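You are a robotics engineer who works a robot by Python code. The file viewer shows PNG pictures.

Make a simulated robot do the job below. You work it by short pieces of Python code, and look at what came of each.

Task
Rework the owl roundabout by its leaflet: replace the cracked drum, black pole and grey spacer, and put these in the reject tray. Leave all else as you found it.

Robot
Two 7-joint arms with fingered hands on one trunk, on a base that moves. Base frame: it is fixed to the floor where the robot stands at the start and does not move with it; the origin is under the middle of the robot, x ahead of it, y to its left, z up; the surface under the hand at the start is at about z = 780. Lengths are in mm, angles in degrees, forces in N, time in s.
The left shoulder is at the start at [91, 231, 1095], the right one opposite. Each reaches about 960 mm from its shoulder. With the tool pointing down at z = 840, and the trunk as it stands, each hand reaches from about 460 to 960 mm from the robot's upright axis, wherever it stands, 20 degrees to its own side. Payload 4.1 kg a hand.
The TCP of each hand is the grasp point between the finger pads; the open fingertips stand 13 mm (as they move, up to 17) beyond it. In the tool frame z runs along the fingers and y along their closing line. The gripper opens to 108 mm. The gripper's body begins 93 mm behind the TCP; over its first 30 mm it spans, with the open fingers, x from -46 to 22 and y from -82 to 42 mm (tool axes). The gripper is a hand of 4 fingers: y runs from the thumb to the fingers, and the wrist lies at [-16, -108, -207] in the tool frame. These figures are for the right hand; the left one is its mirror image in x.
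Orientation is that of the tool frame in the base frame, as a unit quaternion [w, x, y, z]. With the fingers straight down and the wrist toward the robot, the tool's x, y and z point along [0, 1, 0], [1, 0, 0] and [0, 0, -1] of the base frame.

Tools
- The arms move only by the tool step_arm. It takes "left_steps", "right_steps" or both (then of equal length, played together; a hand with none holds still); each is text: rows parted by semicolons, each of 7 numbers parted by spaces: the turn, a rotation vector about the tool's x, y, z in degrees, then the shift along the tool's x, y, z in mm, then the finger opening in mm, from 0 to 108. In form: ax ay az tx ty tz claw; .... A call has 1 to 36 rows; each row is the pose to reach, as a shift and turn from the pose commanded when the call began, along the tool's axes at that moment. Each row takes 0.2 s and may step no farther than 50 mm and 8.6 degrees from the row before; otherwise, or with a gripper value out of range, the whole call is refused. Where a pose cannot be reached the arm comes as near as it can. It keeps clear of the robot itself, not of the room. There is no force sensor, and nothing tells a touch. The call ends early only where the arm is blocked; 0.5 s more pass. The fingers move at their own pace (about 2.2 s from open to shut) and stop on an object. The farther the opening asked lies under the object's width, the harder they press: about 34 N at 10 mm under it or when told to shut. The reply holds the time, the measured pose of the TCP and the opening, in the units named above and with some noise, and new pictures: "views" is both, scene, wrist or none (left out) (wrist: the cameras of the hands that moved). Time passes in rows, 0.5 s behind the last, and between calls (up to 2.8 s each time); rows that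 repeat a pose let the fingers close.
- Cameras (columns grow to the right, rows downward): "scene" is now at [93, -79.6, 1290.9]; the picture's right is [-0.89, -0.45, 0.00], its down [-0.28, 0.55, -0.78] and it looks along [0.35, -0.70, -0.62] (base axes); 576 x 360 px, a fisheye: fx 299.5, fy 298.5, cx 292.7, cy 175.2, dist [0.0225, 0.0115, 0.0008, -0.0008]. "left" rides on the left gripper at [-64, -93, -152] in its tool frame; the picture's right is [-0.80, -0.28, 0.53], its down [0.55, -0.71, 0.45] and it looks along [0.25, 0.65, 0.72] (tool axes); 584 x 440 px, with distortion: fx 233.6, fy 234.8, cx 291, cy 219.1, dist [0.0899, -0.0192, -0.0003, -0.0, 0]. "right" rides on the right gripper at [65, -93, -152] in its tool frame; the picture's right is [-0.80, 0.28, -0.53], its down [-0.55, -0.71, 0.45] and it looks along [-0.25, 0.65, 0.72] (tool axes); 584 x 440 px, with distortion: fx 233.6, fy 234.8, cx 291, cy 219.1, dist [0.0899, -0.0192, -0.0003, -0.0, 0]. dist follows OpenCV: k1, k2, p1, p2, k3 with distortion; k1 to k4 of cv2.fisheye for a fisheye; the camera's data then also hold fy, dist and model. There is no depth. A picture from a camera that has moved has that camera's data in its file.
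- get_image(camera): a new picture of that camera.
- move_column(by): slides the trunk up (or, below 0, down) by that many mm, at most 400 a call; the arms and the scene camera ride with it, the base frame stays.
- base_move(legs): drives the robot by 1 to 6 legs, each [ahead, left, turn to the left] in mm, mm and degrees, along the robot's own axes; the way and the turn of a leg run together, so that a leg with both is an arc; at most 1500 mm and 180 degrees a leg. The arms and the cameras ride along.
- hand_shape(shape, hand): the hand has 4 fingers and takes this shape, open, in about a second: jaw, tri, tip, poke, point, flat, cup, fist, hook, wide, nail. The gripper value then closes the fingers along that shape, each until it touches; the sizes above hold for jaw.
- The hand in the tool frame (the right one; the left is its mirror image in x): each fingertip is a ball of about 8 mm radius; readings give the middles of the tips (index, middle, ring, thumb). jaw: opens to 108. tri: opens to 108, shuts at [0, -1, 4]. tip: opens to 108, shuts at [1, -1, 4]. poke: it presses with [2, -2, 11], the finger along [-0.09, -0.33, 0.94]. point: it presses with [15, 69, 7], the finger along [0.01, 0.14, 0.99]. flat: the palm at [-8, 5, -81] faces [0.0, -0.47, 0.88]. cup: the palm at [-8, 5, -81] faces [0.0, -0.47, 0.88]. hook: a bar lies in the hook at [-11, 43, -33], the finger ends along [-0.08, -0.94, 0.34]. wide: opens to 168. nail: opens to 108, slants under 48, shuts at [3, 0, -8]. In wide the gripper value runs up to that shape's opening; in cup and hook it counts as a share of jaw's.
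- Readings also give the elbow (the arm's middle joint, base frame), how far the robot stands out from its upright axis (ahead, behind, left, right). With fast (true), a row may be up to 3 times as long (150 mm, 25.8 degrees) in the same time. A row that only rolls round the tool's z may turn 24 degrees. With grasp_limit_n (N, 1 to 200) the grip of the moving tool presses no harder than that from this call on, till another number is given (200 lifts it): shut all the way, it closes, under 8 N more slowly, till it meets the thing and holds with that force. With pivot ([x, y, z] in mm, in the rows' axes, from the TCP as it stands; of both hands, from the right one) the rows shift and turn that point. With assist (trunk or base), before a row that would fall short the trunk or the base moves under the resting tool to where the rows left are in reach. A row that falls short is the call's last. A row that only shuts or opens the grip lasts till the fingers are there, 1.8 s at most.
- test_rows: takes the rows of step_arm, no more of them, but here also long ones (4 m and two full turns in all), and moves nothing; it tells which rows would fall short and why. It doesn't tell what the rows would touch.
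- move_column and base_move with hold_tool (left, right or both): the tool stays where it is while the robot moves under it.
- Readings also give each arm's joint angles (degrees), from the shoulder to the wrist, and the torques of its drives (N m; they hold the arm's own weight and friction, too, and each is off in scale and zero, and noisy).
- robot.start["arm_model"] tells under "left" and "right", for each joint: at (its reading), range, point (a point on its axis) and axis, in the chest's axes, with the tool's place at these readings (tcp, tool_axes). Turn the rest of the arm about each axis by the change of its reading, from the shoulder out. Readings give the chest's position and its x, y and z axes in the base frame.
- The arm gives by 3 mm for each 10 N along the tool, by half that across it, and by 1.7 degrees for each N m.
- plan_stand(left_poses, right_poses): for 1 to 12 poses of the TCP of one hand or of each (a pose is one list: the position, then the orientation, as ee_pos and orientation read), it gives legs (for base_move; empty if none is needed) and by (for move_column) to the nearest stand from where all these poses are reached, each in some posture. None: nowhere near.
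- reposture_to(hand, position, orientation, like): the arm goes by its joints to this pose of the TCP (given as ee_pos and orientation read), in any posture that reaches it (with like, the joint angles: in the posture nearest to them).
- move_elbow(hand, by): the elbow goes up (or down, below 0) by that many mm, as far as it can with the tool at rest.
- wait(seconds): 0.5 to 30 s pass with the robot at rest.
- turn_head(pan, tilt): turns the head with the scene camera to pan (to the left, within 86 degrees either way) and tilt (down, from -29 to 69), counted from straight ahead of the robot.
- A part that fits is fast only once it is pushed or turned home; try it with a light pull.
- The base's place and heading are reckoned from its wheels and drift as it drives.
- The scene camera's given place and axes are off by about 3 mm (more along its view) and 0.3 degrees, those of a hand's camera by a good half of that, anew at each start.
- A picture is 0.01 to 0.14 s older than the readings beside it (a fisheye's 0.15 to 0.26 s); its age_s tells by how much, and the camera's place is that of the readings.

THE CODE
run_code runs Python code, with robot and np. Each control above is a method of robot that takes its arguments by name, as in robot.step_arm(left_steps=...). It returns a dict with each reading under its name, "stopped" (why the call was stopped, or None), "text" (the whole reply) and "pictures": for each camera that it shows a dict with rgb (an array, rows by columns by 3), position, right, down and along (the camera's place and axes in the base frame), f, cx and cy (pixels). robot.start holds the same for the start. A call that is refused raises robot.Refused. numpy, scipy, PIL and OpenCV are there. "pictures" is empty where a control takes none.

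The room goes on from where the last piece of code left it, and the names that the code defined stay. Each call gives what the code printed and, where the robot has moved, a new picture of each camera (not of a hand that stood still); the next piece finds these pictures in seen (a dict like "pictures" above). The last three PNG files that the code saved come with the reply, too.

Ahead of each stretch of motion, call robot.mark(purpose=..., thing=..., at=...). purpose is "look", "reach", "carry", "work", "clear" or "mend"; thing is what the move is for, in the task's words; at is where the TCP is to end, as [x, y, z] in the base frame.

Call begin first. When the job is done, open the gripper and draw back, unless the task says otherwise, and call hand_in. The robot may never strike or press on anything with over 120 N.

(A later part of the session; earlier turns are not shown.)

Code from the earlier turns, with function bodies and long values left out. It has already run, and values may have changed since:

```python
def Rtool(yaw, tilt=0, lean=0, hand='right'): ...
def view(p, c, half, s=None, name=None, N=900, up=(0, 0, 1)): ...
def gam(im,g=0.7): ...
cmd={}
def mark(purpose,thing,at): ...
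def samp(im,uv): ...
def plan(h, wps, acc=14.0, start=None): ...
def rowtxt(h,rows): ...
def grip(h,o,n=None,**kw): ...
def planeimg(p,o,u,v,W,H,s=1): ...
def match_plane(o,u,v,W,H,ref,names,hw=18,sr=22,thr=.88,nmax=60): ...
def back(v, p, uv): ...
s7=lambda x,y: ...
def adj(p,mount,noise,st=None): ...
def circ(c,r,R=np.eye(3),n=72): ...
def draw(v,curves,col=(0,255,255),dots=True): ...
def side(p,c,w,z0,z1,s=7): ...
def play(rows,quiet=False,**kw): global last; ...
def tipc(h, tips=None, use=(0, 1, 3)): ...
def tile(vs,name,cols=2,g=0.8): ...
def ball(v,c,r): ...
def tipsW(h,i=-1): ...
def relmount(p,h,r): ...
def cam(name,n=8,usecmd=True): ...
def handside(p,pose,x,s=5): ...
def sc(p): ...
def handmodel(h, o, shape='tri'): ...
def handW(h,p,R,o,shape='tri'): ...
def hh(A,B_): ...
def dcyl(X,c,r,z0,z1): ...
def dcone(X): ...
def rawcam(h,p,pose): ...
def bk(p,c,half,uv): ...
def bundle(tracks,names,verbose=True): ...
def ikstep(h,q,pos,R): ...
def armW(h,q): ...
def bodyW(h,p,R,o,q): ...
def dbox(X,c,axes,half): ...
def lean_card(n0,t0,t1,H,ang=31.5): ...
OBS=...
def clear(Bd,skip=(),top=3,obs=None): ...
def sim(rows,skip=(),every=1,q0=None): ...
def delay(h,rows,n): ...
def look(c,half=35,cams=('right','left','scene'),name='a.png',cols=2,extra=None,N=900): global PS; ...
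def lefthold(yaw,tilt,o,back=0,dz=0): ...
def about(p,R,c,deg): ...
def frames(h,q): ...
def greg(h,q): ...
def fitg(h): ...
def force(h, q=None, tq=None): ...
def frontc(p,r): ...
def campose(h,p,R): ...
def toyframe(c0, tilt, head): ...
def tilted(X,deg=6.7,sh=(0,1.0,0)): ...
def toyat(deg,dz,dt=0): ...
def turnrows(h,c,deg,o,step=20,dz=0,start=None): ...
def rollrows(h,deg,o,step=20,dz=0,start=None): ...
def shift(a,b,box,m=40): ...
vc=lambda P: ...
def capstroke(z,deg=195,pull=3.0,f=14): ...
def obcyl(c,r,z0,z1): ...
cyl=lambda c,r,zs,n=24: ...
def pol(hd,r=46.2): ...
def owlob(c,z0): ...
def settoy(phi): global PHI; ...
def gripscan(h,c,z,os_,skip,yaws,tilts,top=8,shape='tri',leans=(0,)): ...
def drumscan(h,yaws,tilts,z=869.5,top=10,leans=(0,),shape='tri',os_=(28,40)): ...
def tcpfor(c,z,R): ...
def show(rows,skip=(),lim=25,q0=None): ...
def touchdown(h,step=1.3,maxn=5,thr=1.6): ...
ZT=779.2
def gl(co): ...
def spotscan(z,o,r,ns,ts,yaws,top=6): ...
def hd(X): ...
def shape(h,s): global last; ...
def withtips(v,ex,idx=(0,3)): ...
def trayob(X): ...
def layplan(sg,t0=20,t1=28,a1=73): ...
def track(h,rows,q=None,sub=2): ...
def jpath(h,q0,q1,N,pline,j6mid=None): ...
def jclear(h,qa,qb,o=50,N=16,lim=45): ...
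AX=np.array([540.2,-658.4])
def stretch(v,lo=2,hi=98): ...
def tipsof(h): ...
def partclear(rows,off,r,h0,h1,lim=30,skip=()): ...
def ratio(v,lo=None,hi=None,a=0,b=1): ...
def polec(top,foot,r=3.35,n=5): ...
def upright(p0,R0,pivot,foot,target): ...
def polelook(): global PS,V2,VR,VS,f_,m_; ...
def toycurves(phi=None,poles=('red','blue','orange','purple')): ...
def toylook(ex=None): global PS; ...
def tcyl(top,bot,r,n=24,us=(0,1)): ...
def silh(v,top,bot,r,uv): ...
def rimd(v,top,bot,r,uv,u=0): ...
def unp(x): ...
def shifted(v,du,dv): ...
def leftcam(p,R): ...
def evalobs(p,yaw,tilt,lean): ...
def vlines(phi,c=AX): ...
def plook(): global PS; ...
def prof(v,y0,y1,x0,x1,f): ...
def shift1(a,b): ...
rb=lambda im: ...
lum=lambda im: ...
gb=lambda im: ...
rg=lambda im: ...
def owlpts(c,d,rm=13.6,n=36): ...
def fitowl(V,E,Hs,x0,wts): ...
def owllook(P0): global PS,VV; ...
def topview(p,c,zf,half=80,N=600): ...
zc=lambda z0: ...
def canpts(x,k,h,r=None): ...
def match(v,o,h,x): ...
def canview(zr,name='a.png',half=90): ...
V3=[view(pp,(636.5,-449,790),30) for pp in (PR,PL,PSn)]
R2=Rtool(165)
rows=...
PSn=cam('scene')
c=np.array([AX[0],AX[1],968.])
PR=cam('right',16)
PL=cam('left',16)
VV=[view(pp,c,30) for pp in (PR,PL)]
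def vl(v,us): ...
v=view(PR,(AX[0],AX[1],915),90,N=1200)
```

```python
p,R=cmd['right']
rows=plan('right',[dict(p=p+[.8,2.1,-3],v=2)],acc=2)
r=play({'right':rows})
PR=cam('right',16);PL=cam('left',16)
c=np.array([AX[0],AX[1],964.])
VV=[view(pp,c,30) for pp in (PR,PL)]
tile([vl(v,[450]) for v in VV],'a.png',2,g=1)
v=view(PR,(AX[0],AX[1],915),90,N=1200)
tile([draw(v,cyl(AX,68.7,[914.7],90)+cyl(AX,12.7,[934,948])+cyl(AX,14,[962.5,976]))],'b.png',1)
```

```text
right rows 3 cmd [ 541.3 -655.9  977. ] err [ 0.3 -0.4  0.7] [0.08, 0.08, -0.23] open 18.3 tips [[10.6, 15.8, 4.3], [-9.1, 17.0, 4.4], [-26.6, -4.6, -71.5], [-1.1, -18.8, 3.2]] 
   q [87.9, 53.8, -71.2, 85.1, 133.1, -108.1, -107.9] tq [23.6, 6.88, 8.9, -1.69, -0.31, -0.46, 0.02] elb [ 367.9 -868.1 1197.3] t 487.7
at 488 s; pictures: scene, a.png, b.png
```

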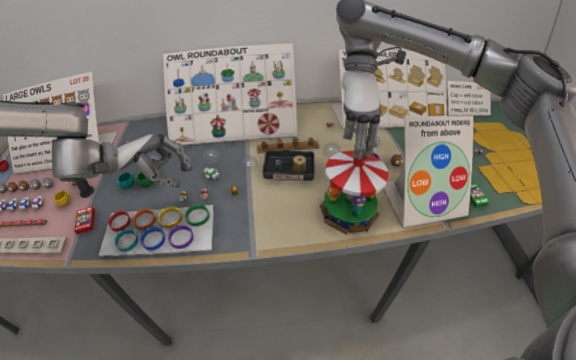

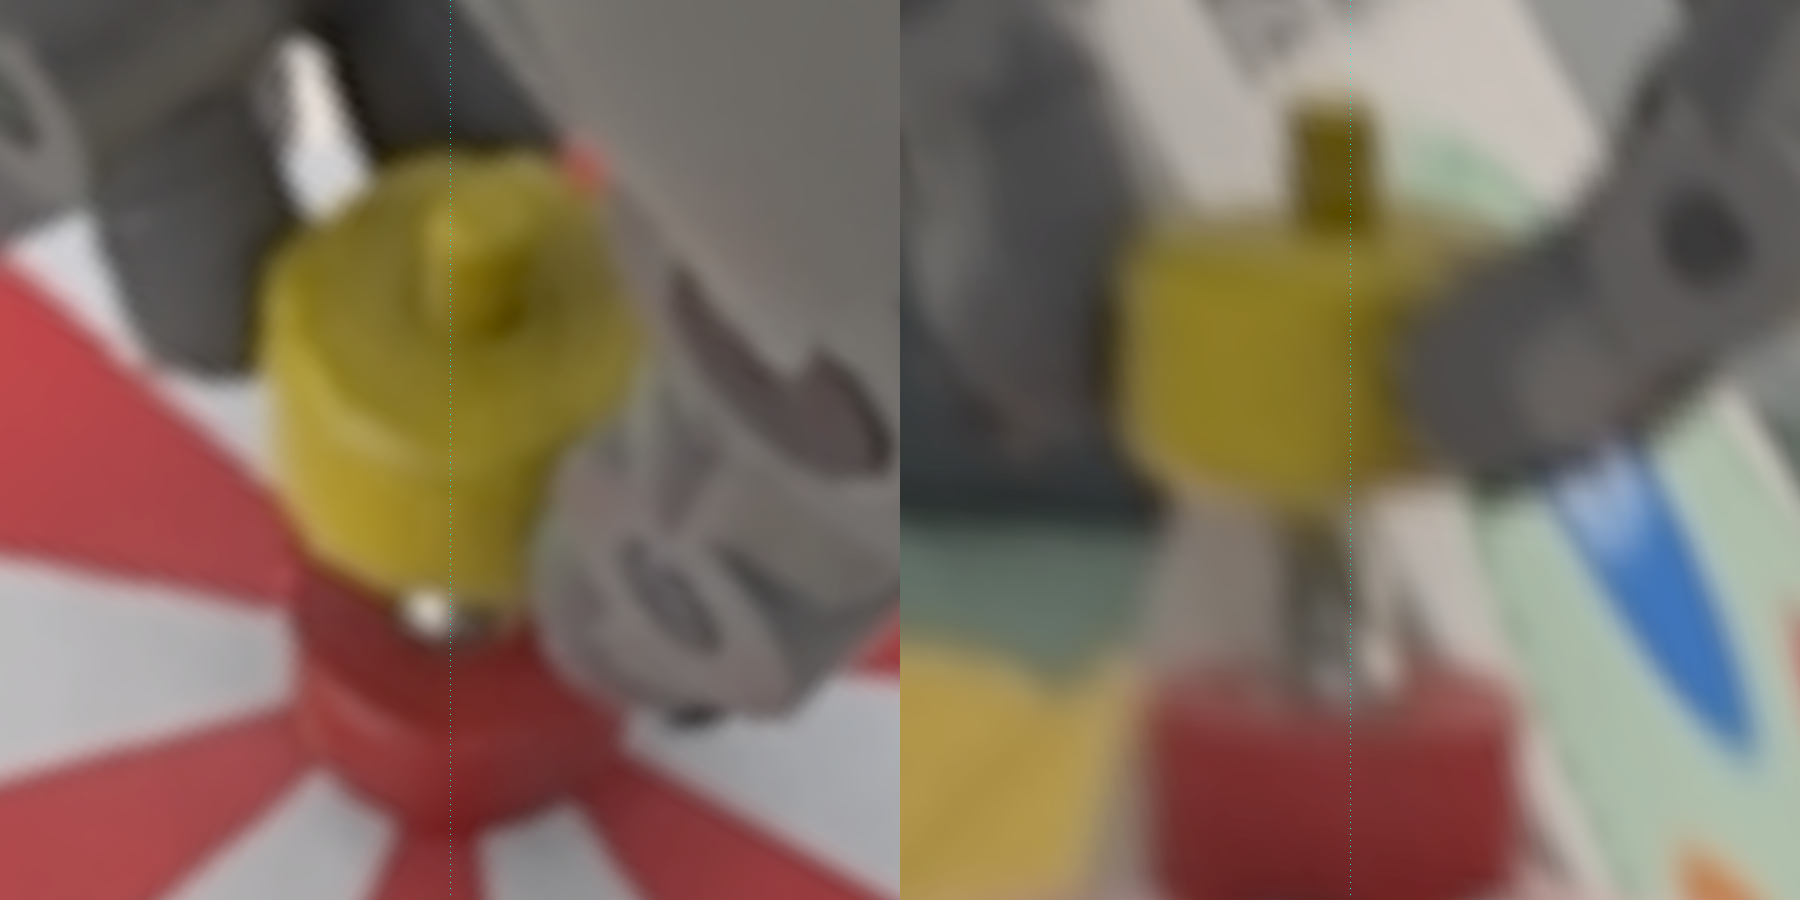

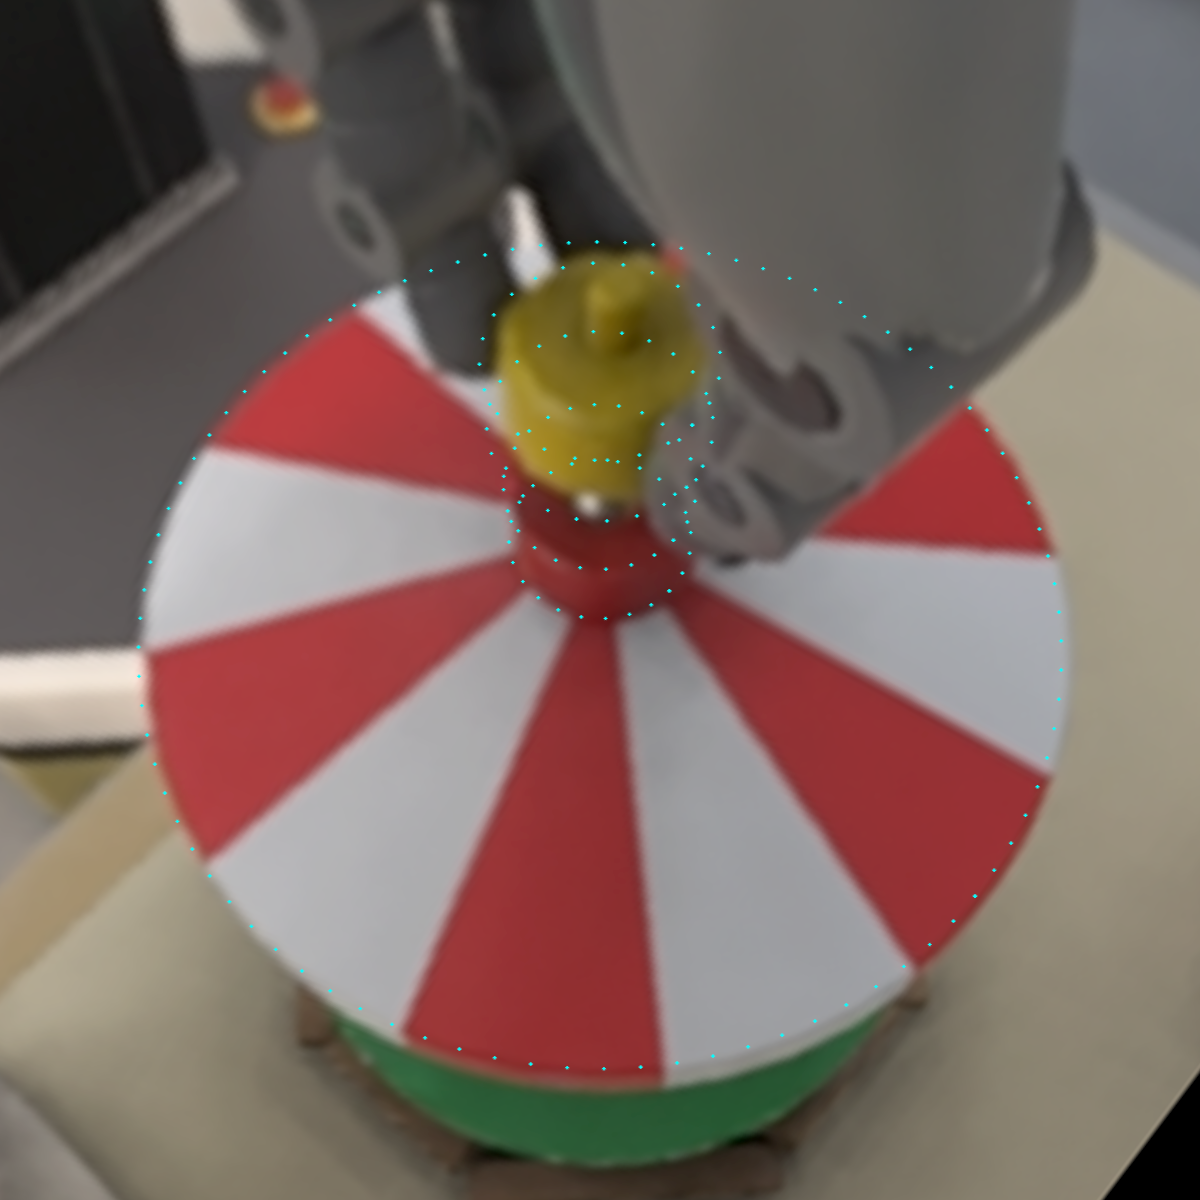

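```python
p,R=cmd['right']; f0=force('right')
rows=plan('right',[dict(p=p+[0,-1.2,-1],v=1.5,b=.4),dict(p=p+[0,-1.2,-8],v=1.6)],acc=2)
r=play({'right':rows}); print(f0,force('right'))
PR=cam('right',16);PL=cam('left',16)
c=np.array([AX[0],AX[1],960.])
VV=[view(pp,c,30) for pp in (PR,PL)]
tile([vl(draw(v,cyl(AX,14,[956,969.5])+cyl(AX,3,[980.5],10)),[450]) for v in VV],'a.png',2,g=1)
```

```text
right rows 7 cmd [ 541.3 -657.1  969. ] err [0.3 0.1 0.5] [0.08, 0.08, -0.23] open 18.8 tips [[9.5, 15.7, 5.2], [-9.1, 17.0, 4.4], [-26.6, -4.6, -71.5], [-1.1, -18.8, 3.2]] 
   q [87.0, 53.8, -71.2, 85.4, 132.4, -107.6, -108.3] tq [22.79, 6.9, 8.97, -1.75, -0.21, -0.36, 0.02] elb [ 363.5 -869.3 1190.2] t 489.6
([0.5, -0.1, -0.2], [0.6, 0.6, 0.9]) ([0.6, 0.1, 0.7], [0.6, 0.6, 0.8])
at 490 s; pictures: scene, right, a.png
```

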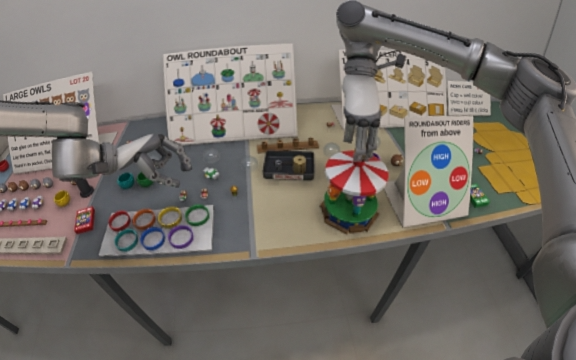

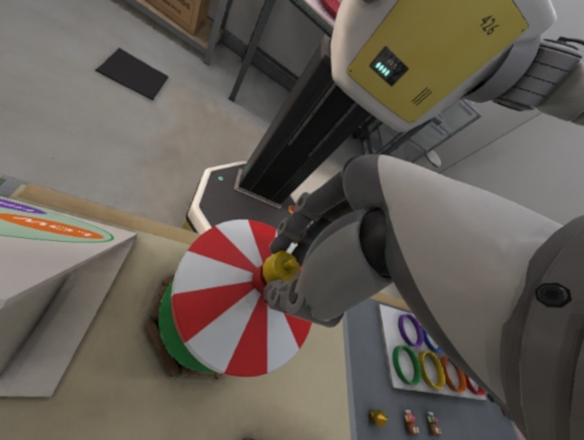

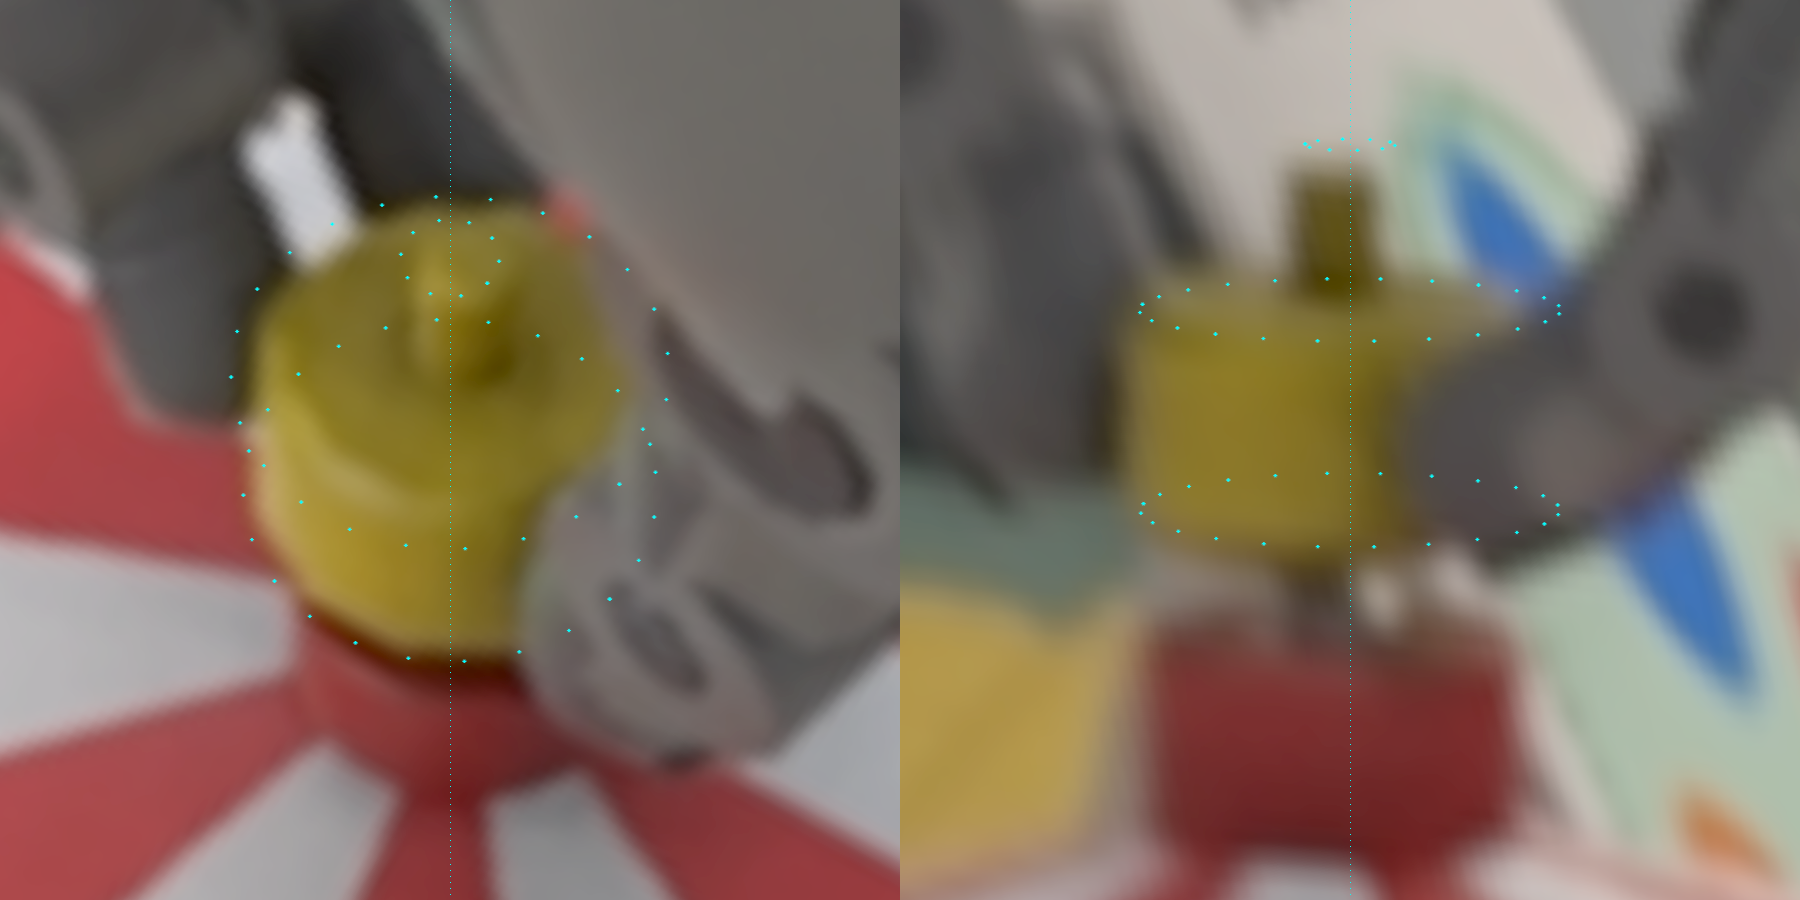

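```python
p,R=cmd['right']
def cwrows(p,R,p_end,deg,o,step=16):
    rr=rollrows('right',deg,o,step=step,start=(p,R)); n=len(rr)
    return [(p+(np.array(p_end)-p)*(i+1)/n,Rr,o) for i,(pp,Rr,_) in enumerate(rr)]
mark('work','yellow cap: screw it on',(540.7,-657.9,966.5))
p1=p+[0,0,-1.5]
rows=[(p1,R,0)]+cwrows(p1,R,(540.7,-657.9,966.5),-195,0)
r=play({'right':rows},grasp_limit_n=10); print(force('right'))
CW=[195]
PR=cam('right',16);PL=cam('left',16);PSn=cam('scene')
def capshow(z=955):
    c=np.array([AX[0],AX[1],960.])
    VV=[view(pp,c,30) for pp in (PR,PL)]
    tile([vl(draw(v,cyl(AX,14,[z,z+13.5])+cyl(AX,3,[z+24.5],10)),[450]) for v in VV],'a.png',2,g=1)
    tile([view(pp,(AX[0],AX[1],890),115) for pp in (PR,PL,PSn)],'b.png',3)
capshow(956)
```

```text
right rows 15 cmd [ 540.7 -657.9  966.5] err [0.2 0.3 0.9] [0.04, -0.25, -0.2] open 19.5 tips [[8.8, 17.0, 4.6], [-9.1, 17.9, 4.4], [-26.6, -4.6, -71.5], [-1.1, -18.8, 3.2]] 
   q [96.4, 68.1, -94.7, 134.1, 61.0, -87.1, 119.6] tq [17.79, 3.77, 7.95, -1.81, -1.2, -0.52, -0.04] elb [ 305.7 -928.5 1250. ] t 493.1
([2.4, 0.2, -0.2], [0.8, 0.4, 0.9])
at 493 s; pictures: scene, right, a.png, b.png
```

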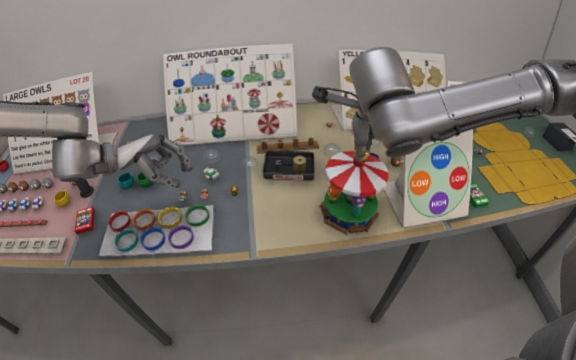

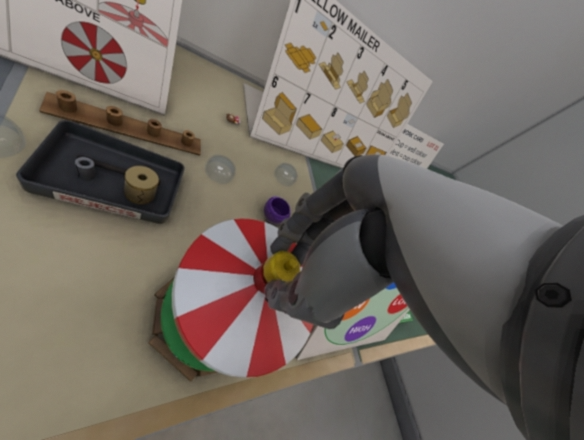

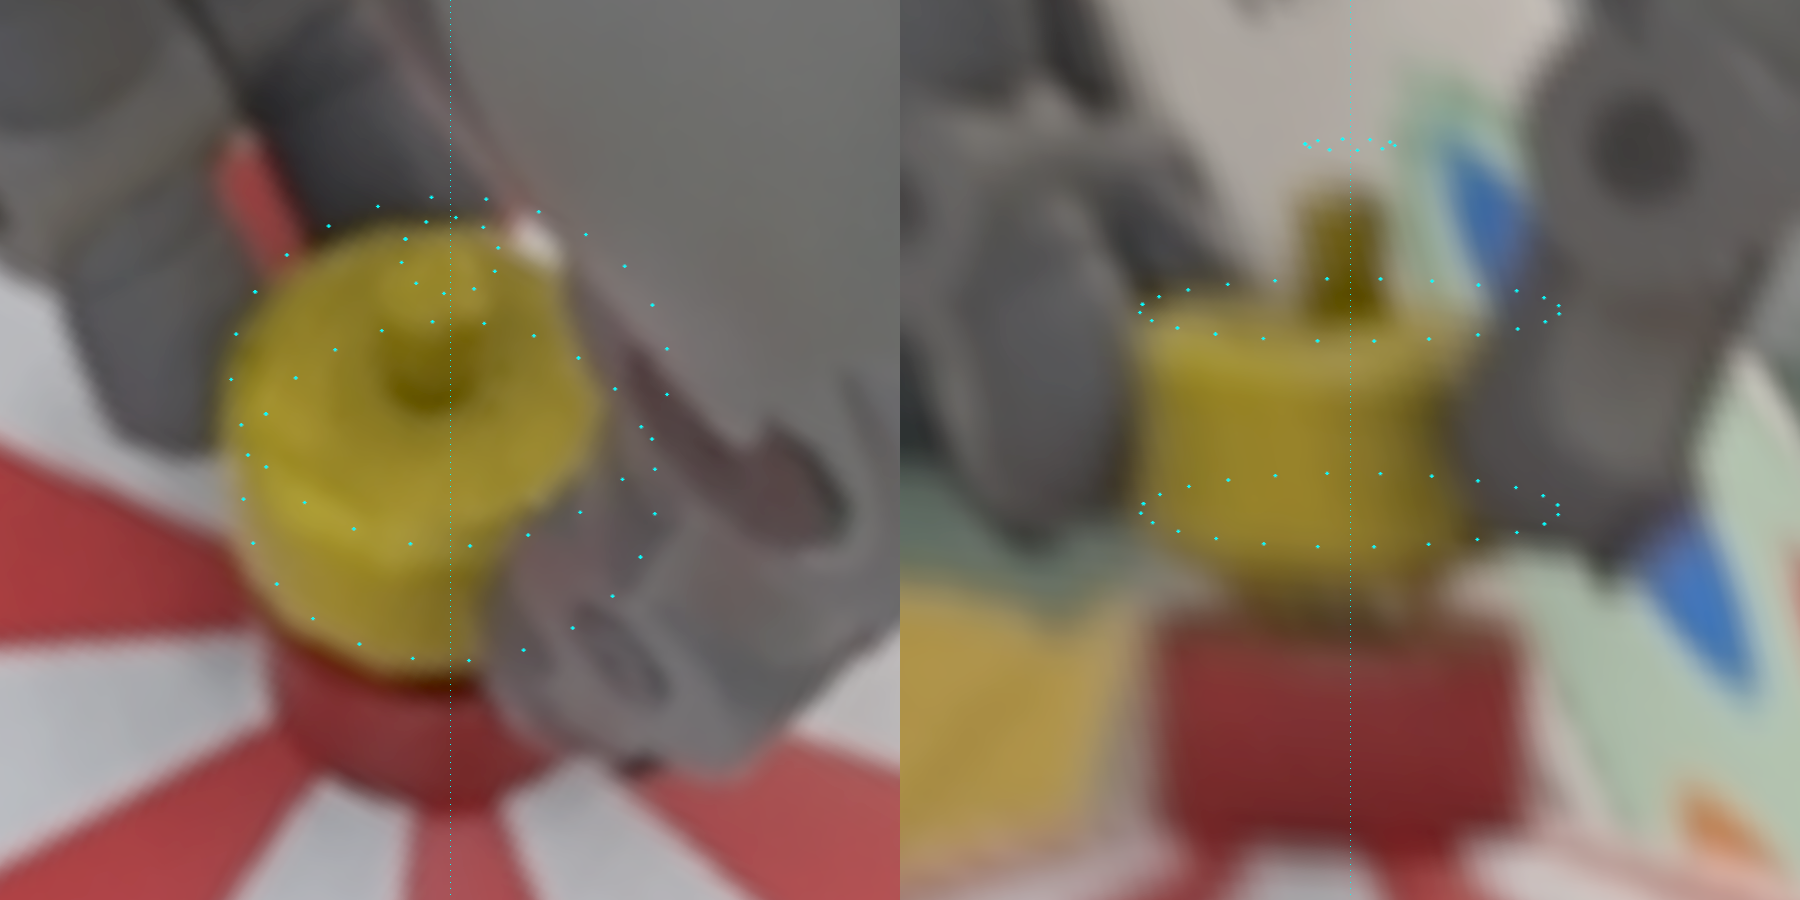

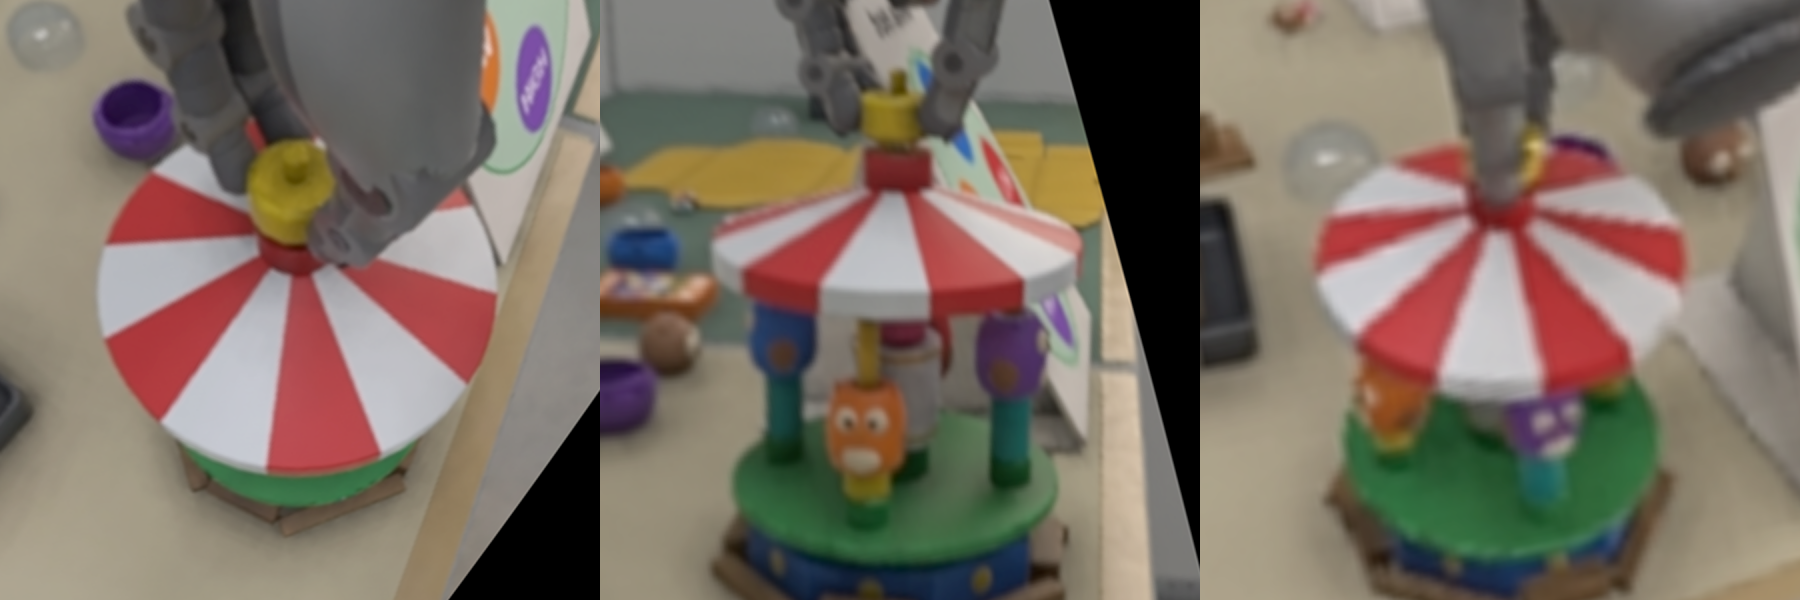

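```python
def studtop(P):
    c=np.array([AX[0],AX[1],968.]); v=view(P,c,30,N=600); im=v['rgb'].astype(float)
    col=im[:,278:308].mean(1); b=col[:,2]
    seg=b[120:260]; hi=np.median(b[120:150]); lo=seg.min(); th=(hi+lo)/2
    i=np.argmax(seg<th); y=120+i-1+(seg[i-1]-th)/(seg[i-1]-seg[i])
    return 968+(299.5-y)/10/np.sqrt(1-v['along'][2]**2)
print('stud',studtop(PL))
SC=np.array([540.9,-657.8])
def cwstroke(z,deg=195,f=12,press=1.6,back=None):
    back=deg if back is None else back
    p0,Rn=cmd['right']; pc=np.array([*SC,z])
    mark('reach','yellow cap, for the next turn',pc)
    play({'right':[(p0,Rn,34)]+cwrows(p0,Rn,pc,back,34,step=22)},quiet=True)
    P=cam('left',16); print('free stud',round(studtop(P),2))
    mark('work','yellow cap: screw it on',pc-[0,0,press])
    Rn=cmd['right'][1]
    play({'right':[(pc,Rn,0)]+cwrows(pc,Rn,pc-[0,0,press],-deg,0)},grasp_limit_n=f)
    CW.append(deg); P2=cam('left',16); print(force('right'),sum(CW),'stud',round(studtop(P2),2))
    return P,P2
Pa,PL=cwstroke(965.5)
PR=cam('right',16);PSn=cam('scene'); capshow(956)
tile([view(pp,(AX[0],AX[1],960),30) for pp in (Pa,PL)],'c.png',2)
```

```text
stud 977.3552707653567
free stud 976.52
right rows 15 cmd [ 540.9 -657.8  963.9] err [ 1.8 -0.4  0.9] [0.23, -0.12, 0.16] open 20.5 tips [[9.0, 15.2, 4.5], [-10.0, 15.1, 4.1], [-26.5, -4.0, -70.7], [-0.4, -19.4, 3.0]] 
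   q [97.8, 68.3, -96.5, 133.8, 61.3, -85.5, 119.5] tq [17.41, 2.92, 7.76, -2.63, -1.43, -0.02, 0.14] elb [ 305.3 -928.  1254.9] t 501.1
([-1.4, -1.3, 2.6], [0.8, 0.4, 0.9]) 390 stud 976.13
at 501 s; pictures: scene, a.png, b.png, c.png
```

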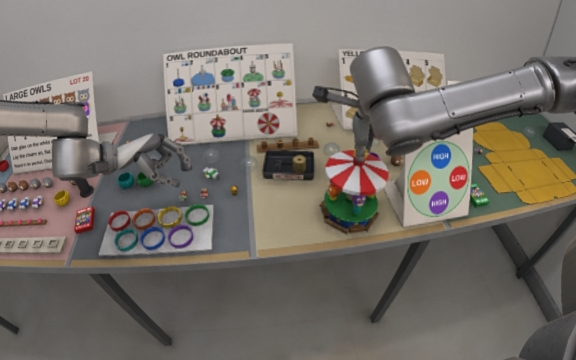

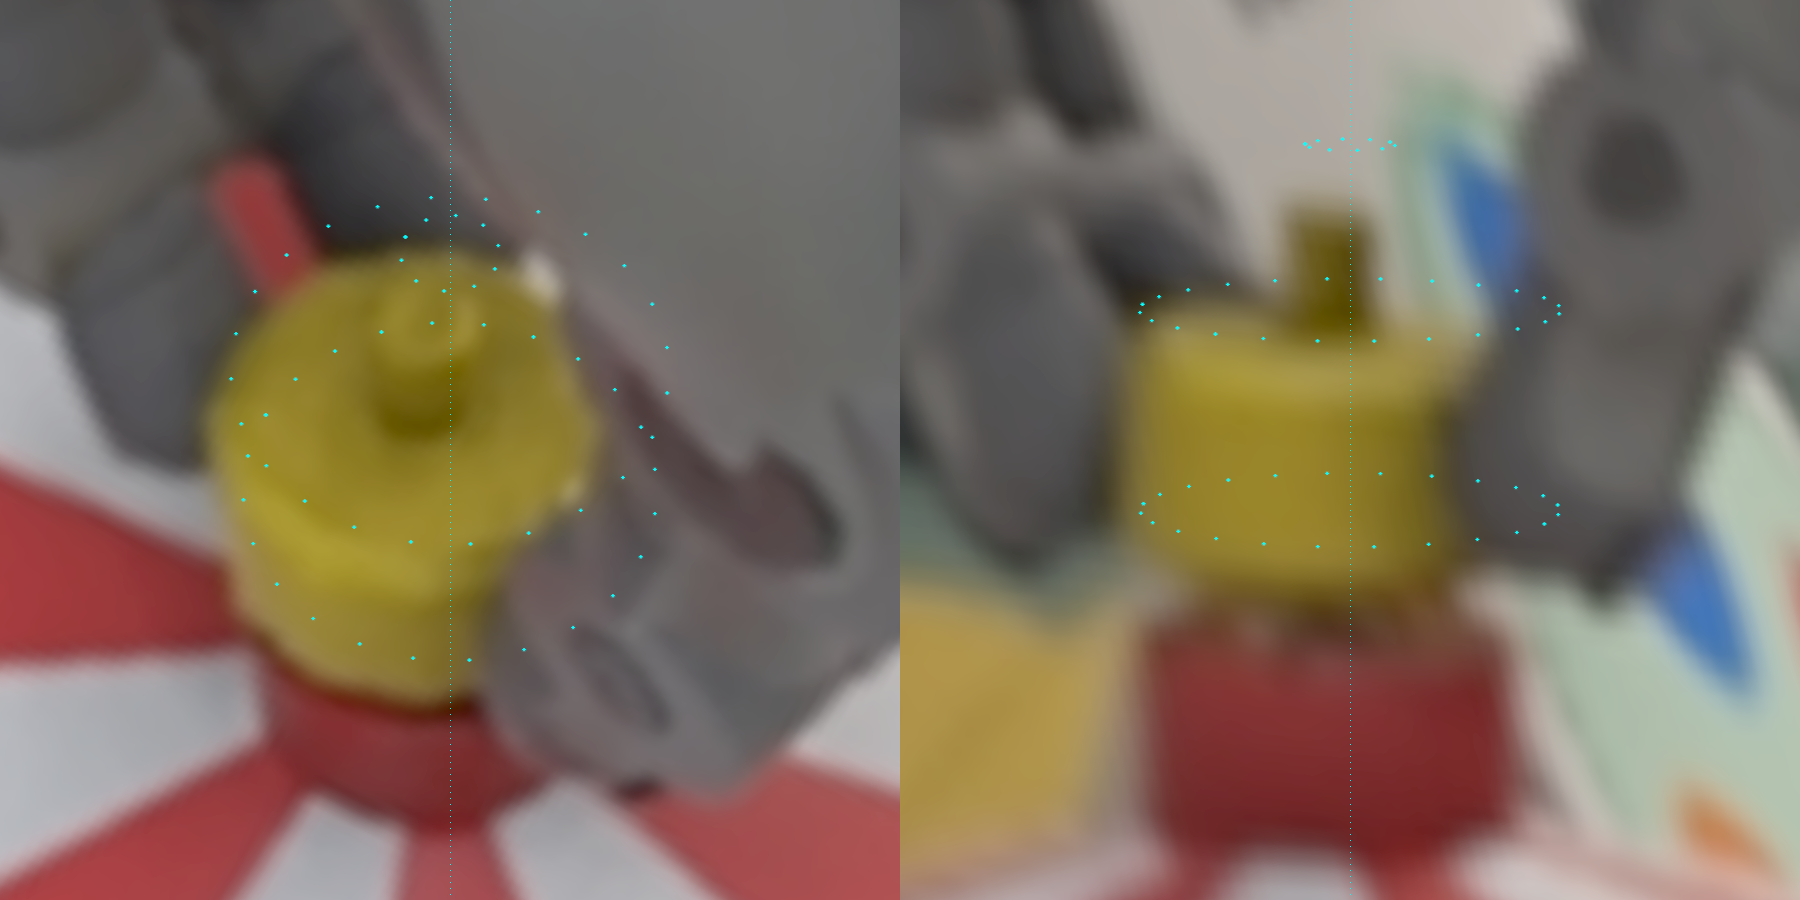

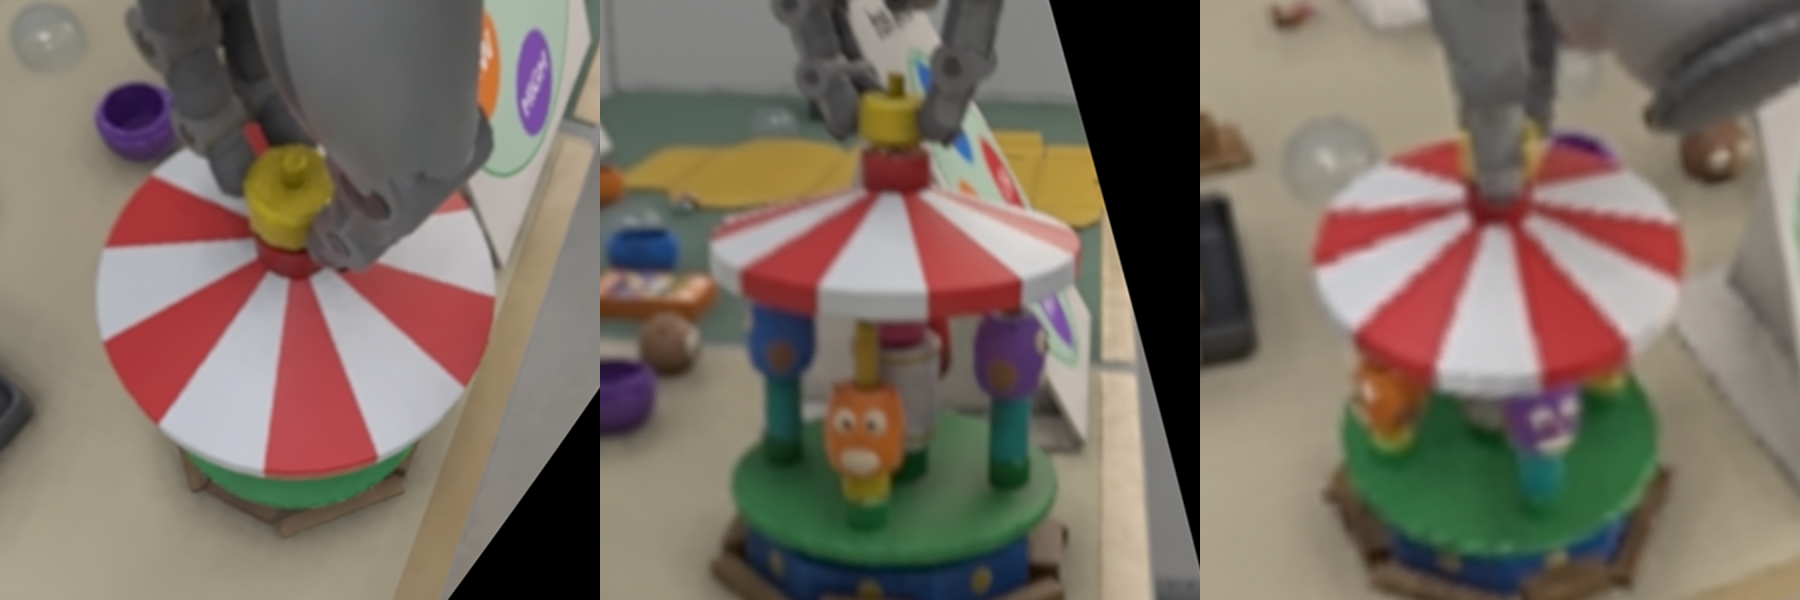

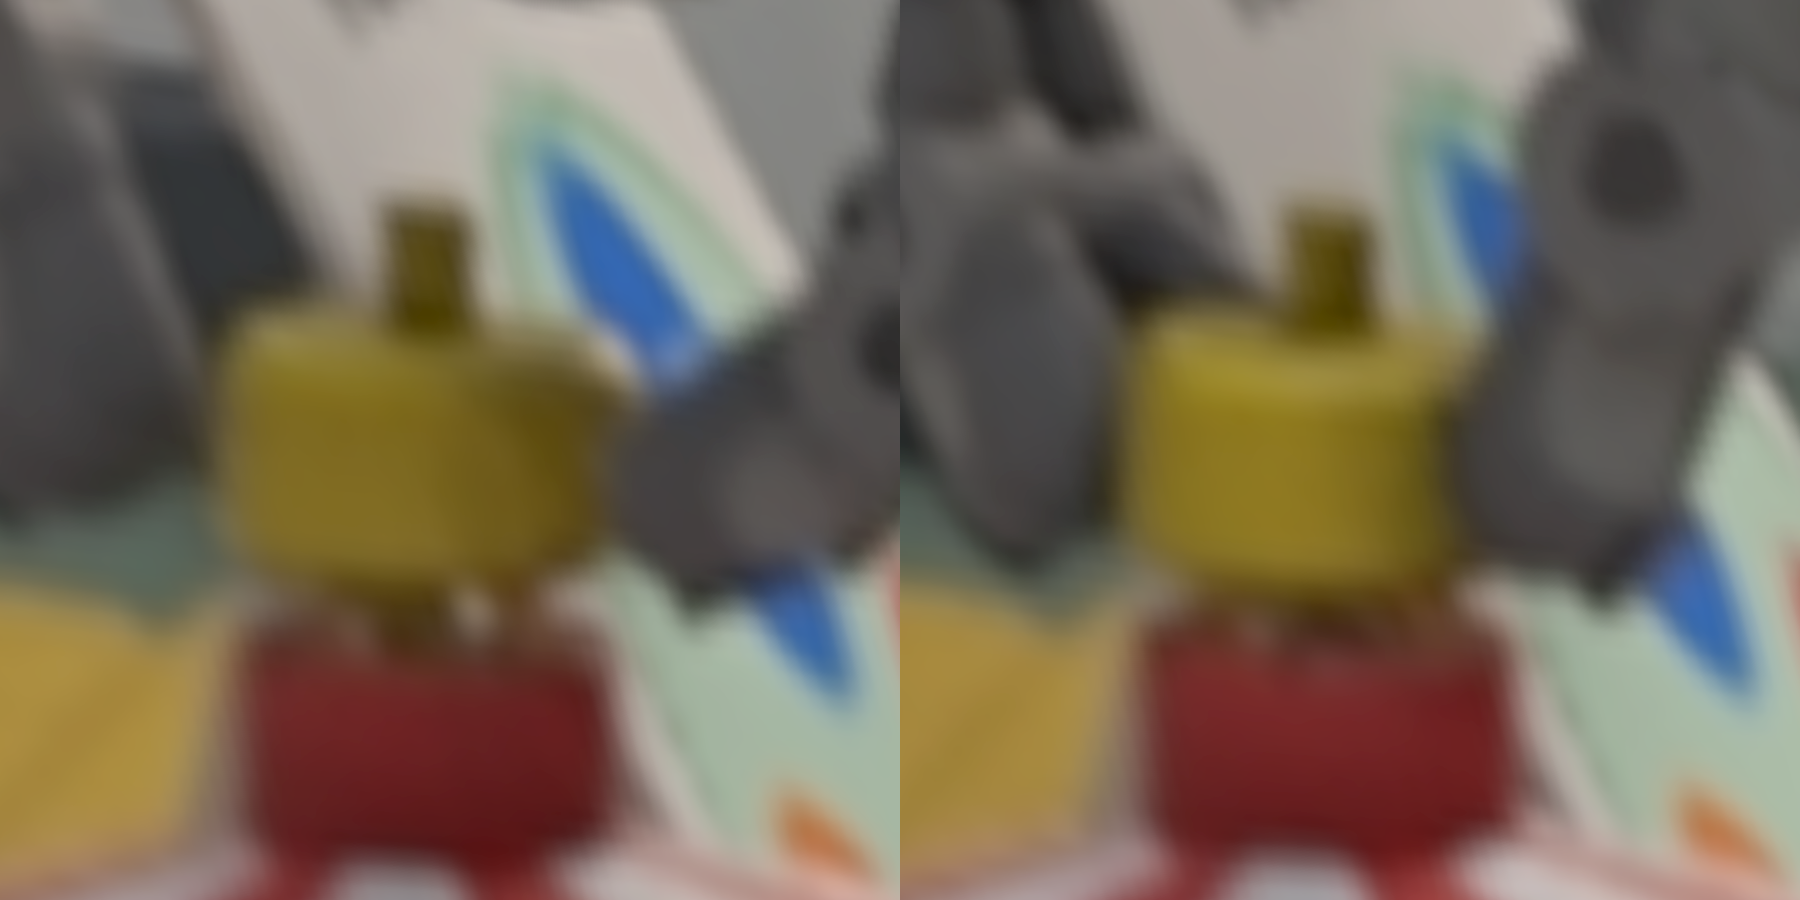

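```python
SC=np.array([540.6,-657.9])
Pa,PL=cwstroke(964.8,press=2.0)
PR=cam('right',16);PSn=cam('scene'); capshow(952)
tile([view(pp,(AX[0],AX[1],960),30) for pp in (Pa,PL)],'c.png',2)
```

```text
free stud 975.81
right rows 15 cmd [ 540.6 -657.9  962.8] err [ 0.1 -0.7  1.9] [0.18, -0.44, -0.1] open 20.5 tips [[8.1, 16.9, 5.1], [-9.5, 16.1, 3.7], [-28.3, -4.7, -71.2], [-1.0, -17.4, 3.1]] 
   q [98.9, 68.1, -98.3, 134.1, 60.8, -84.9, 120.7] tq [16.64, 2.56, 7.13, -1.51, -0.71, -0.24, 0.0] elb [ 302.4 -926.9 1257.5] t 509.2
([2.5, -0.5, 2.6], [0.8, 0.4, 0.9]) 585 stud 975.48
at 509 s; pictures: scene, a.png, b.png, c.png
```

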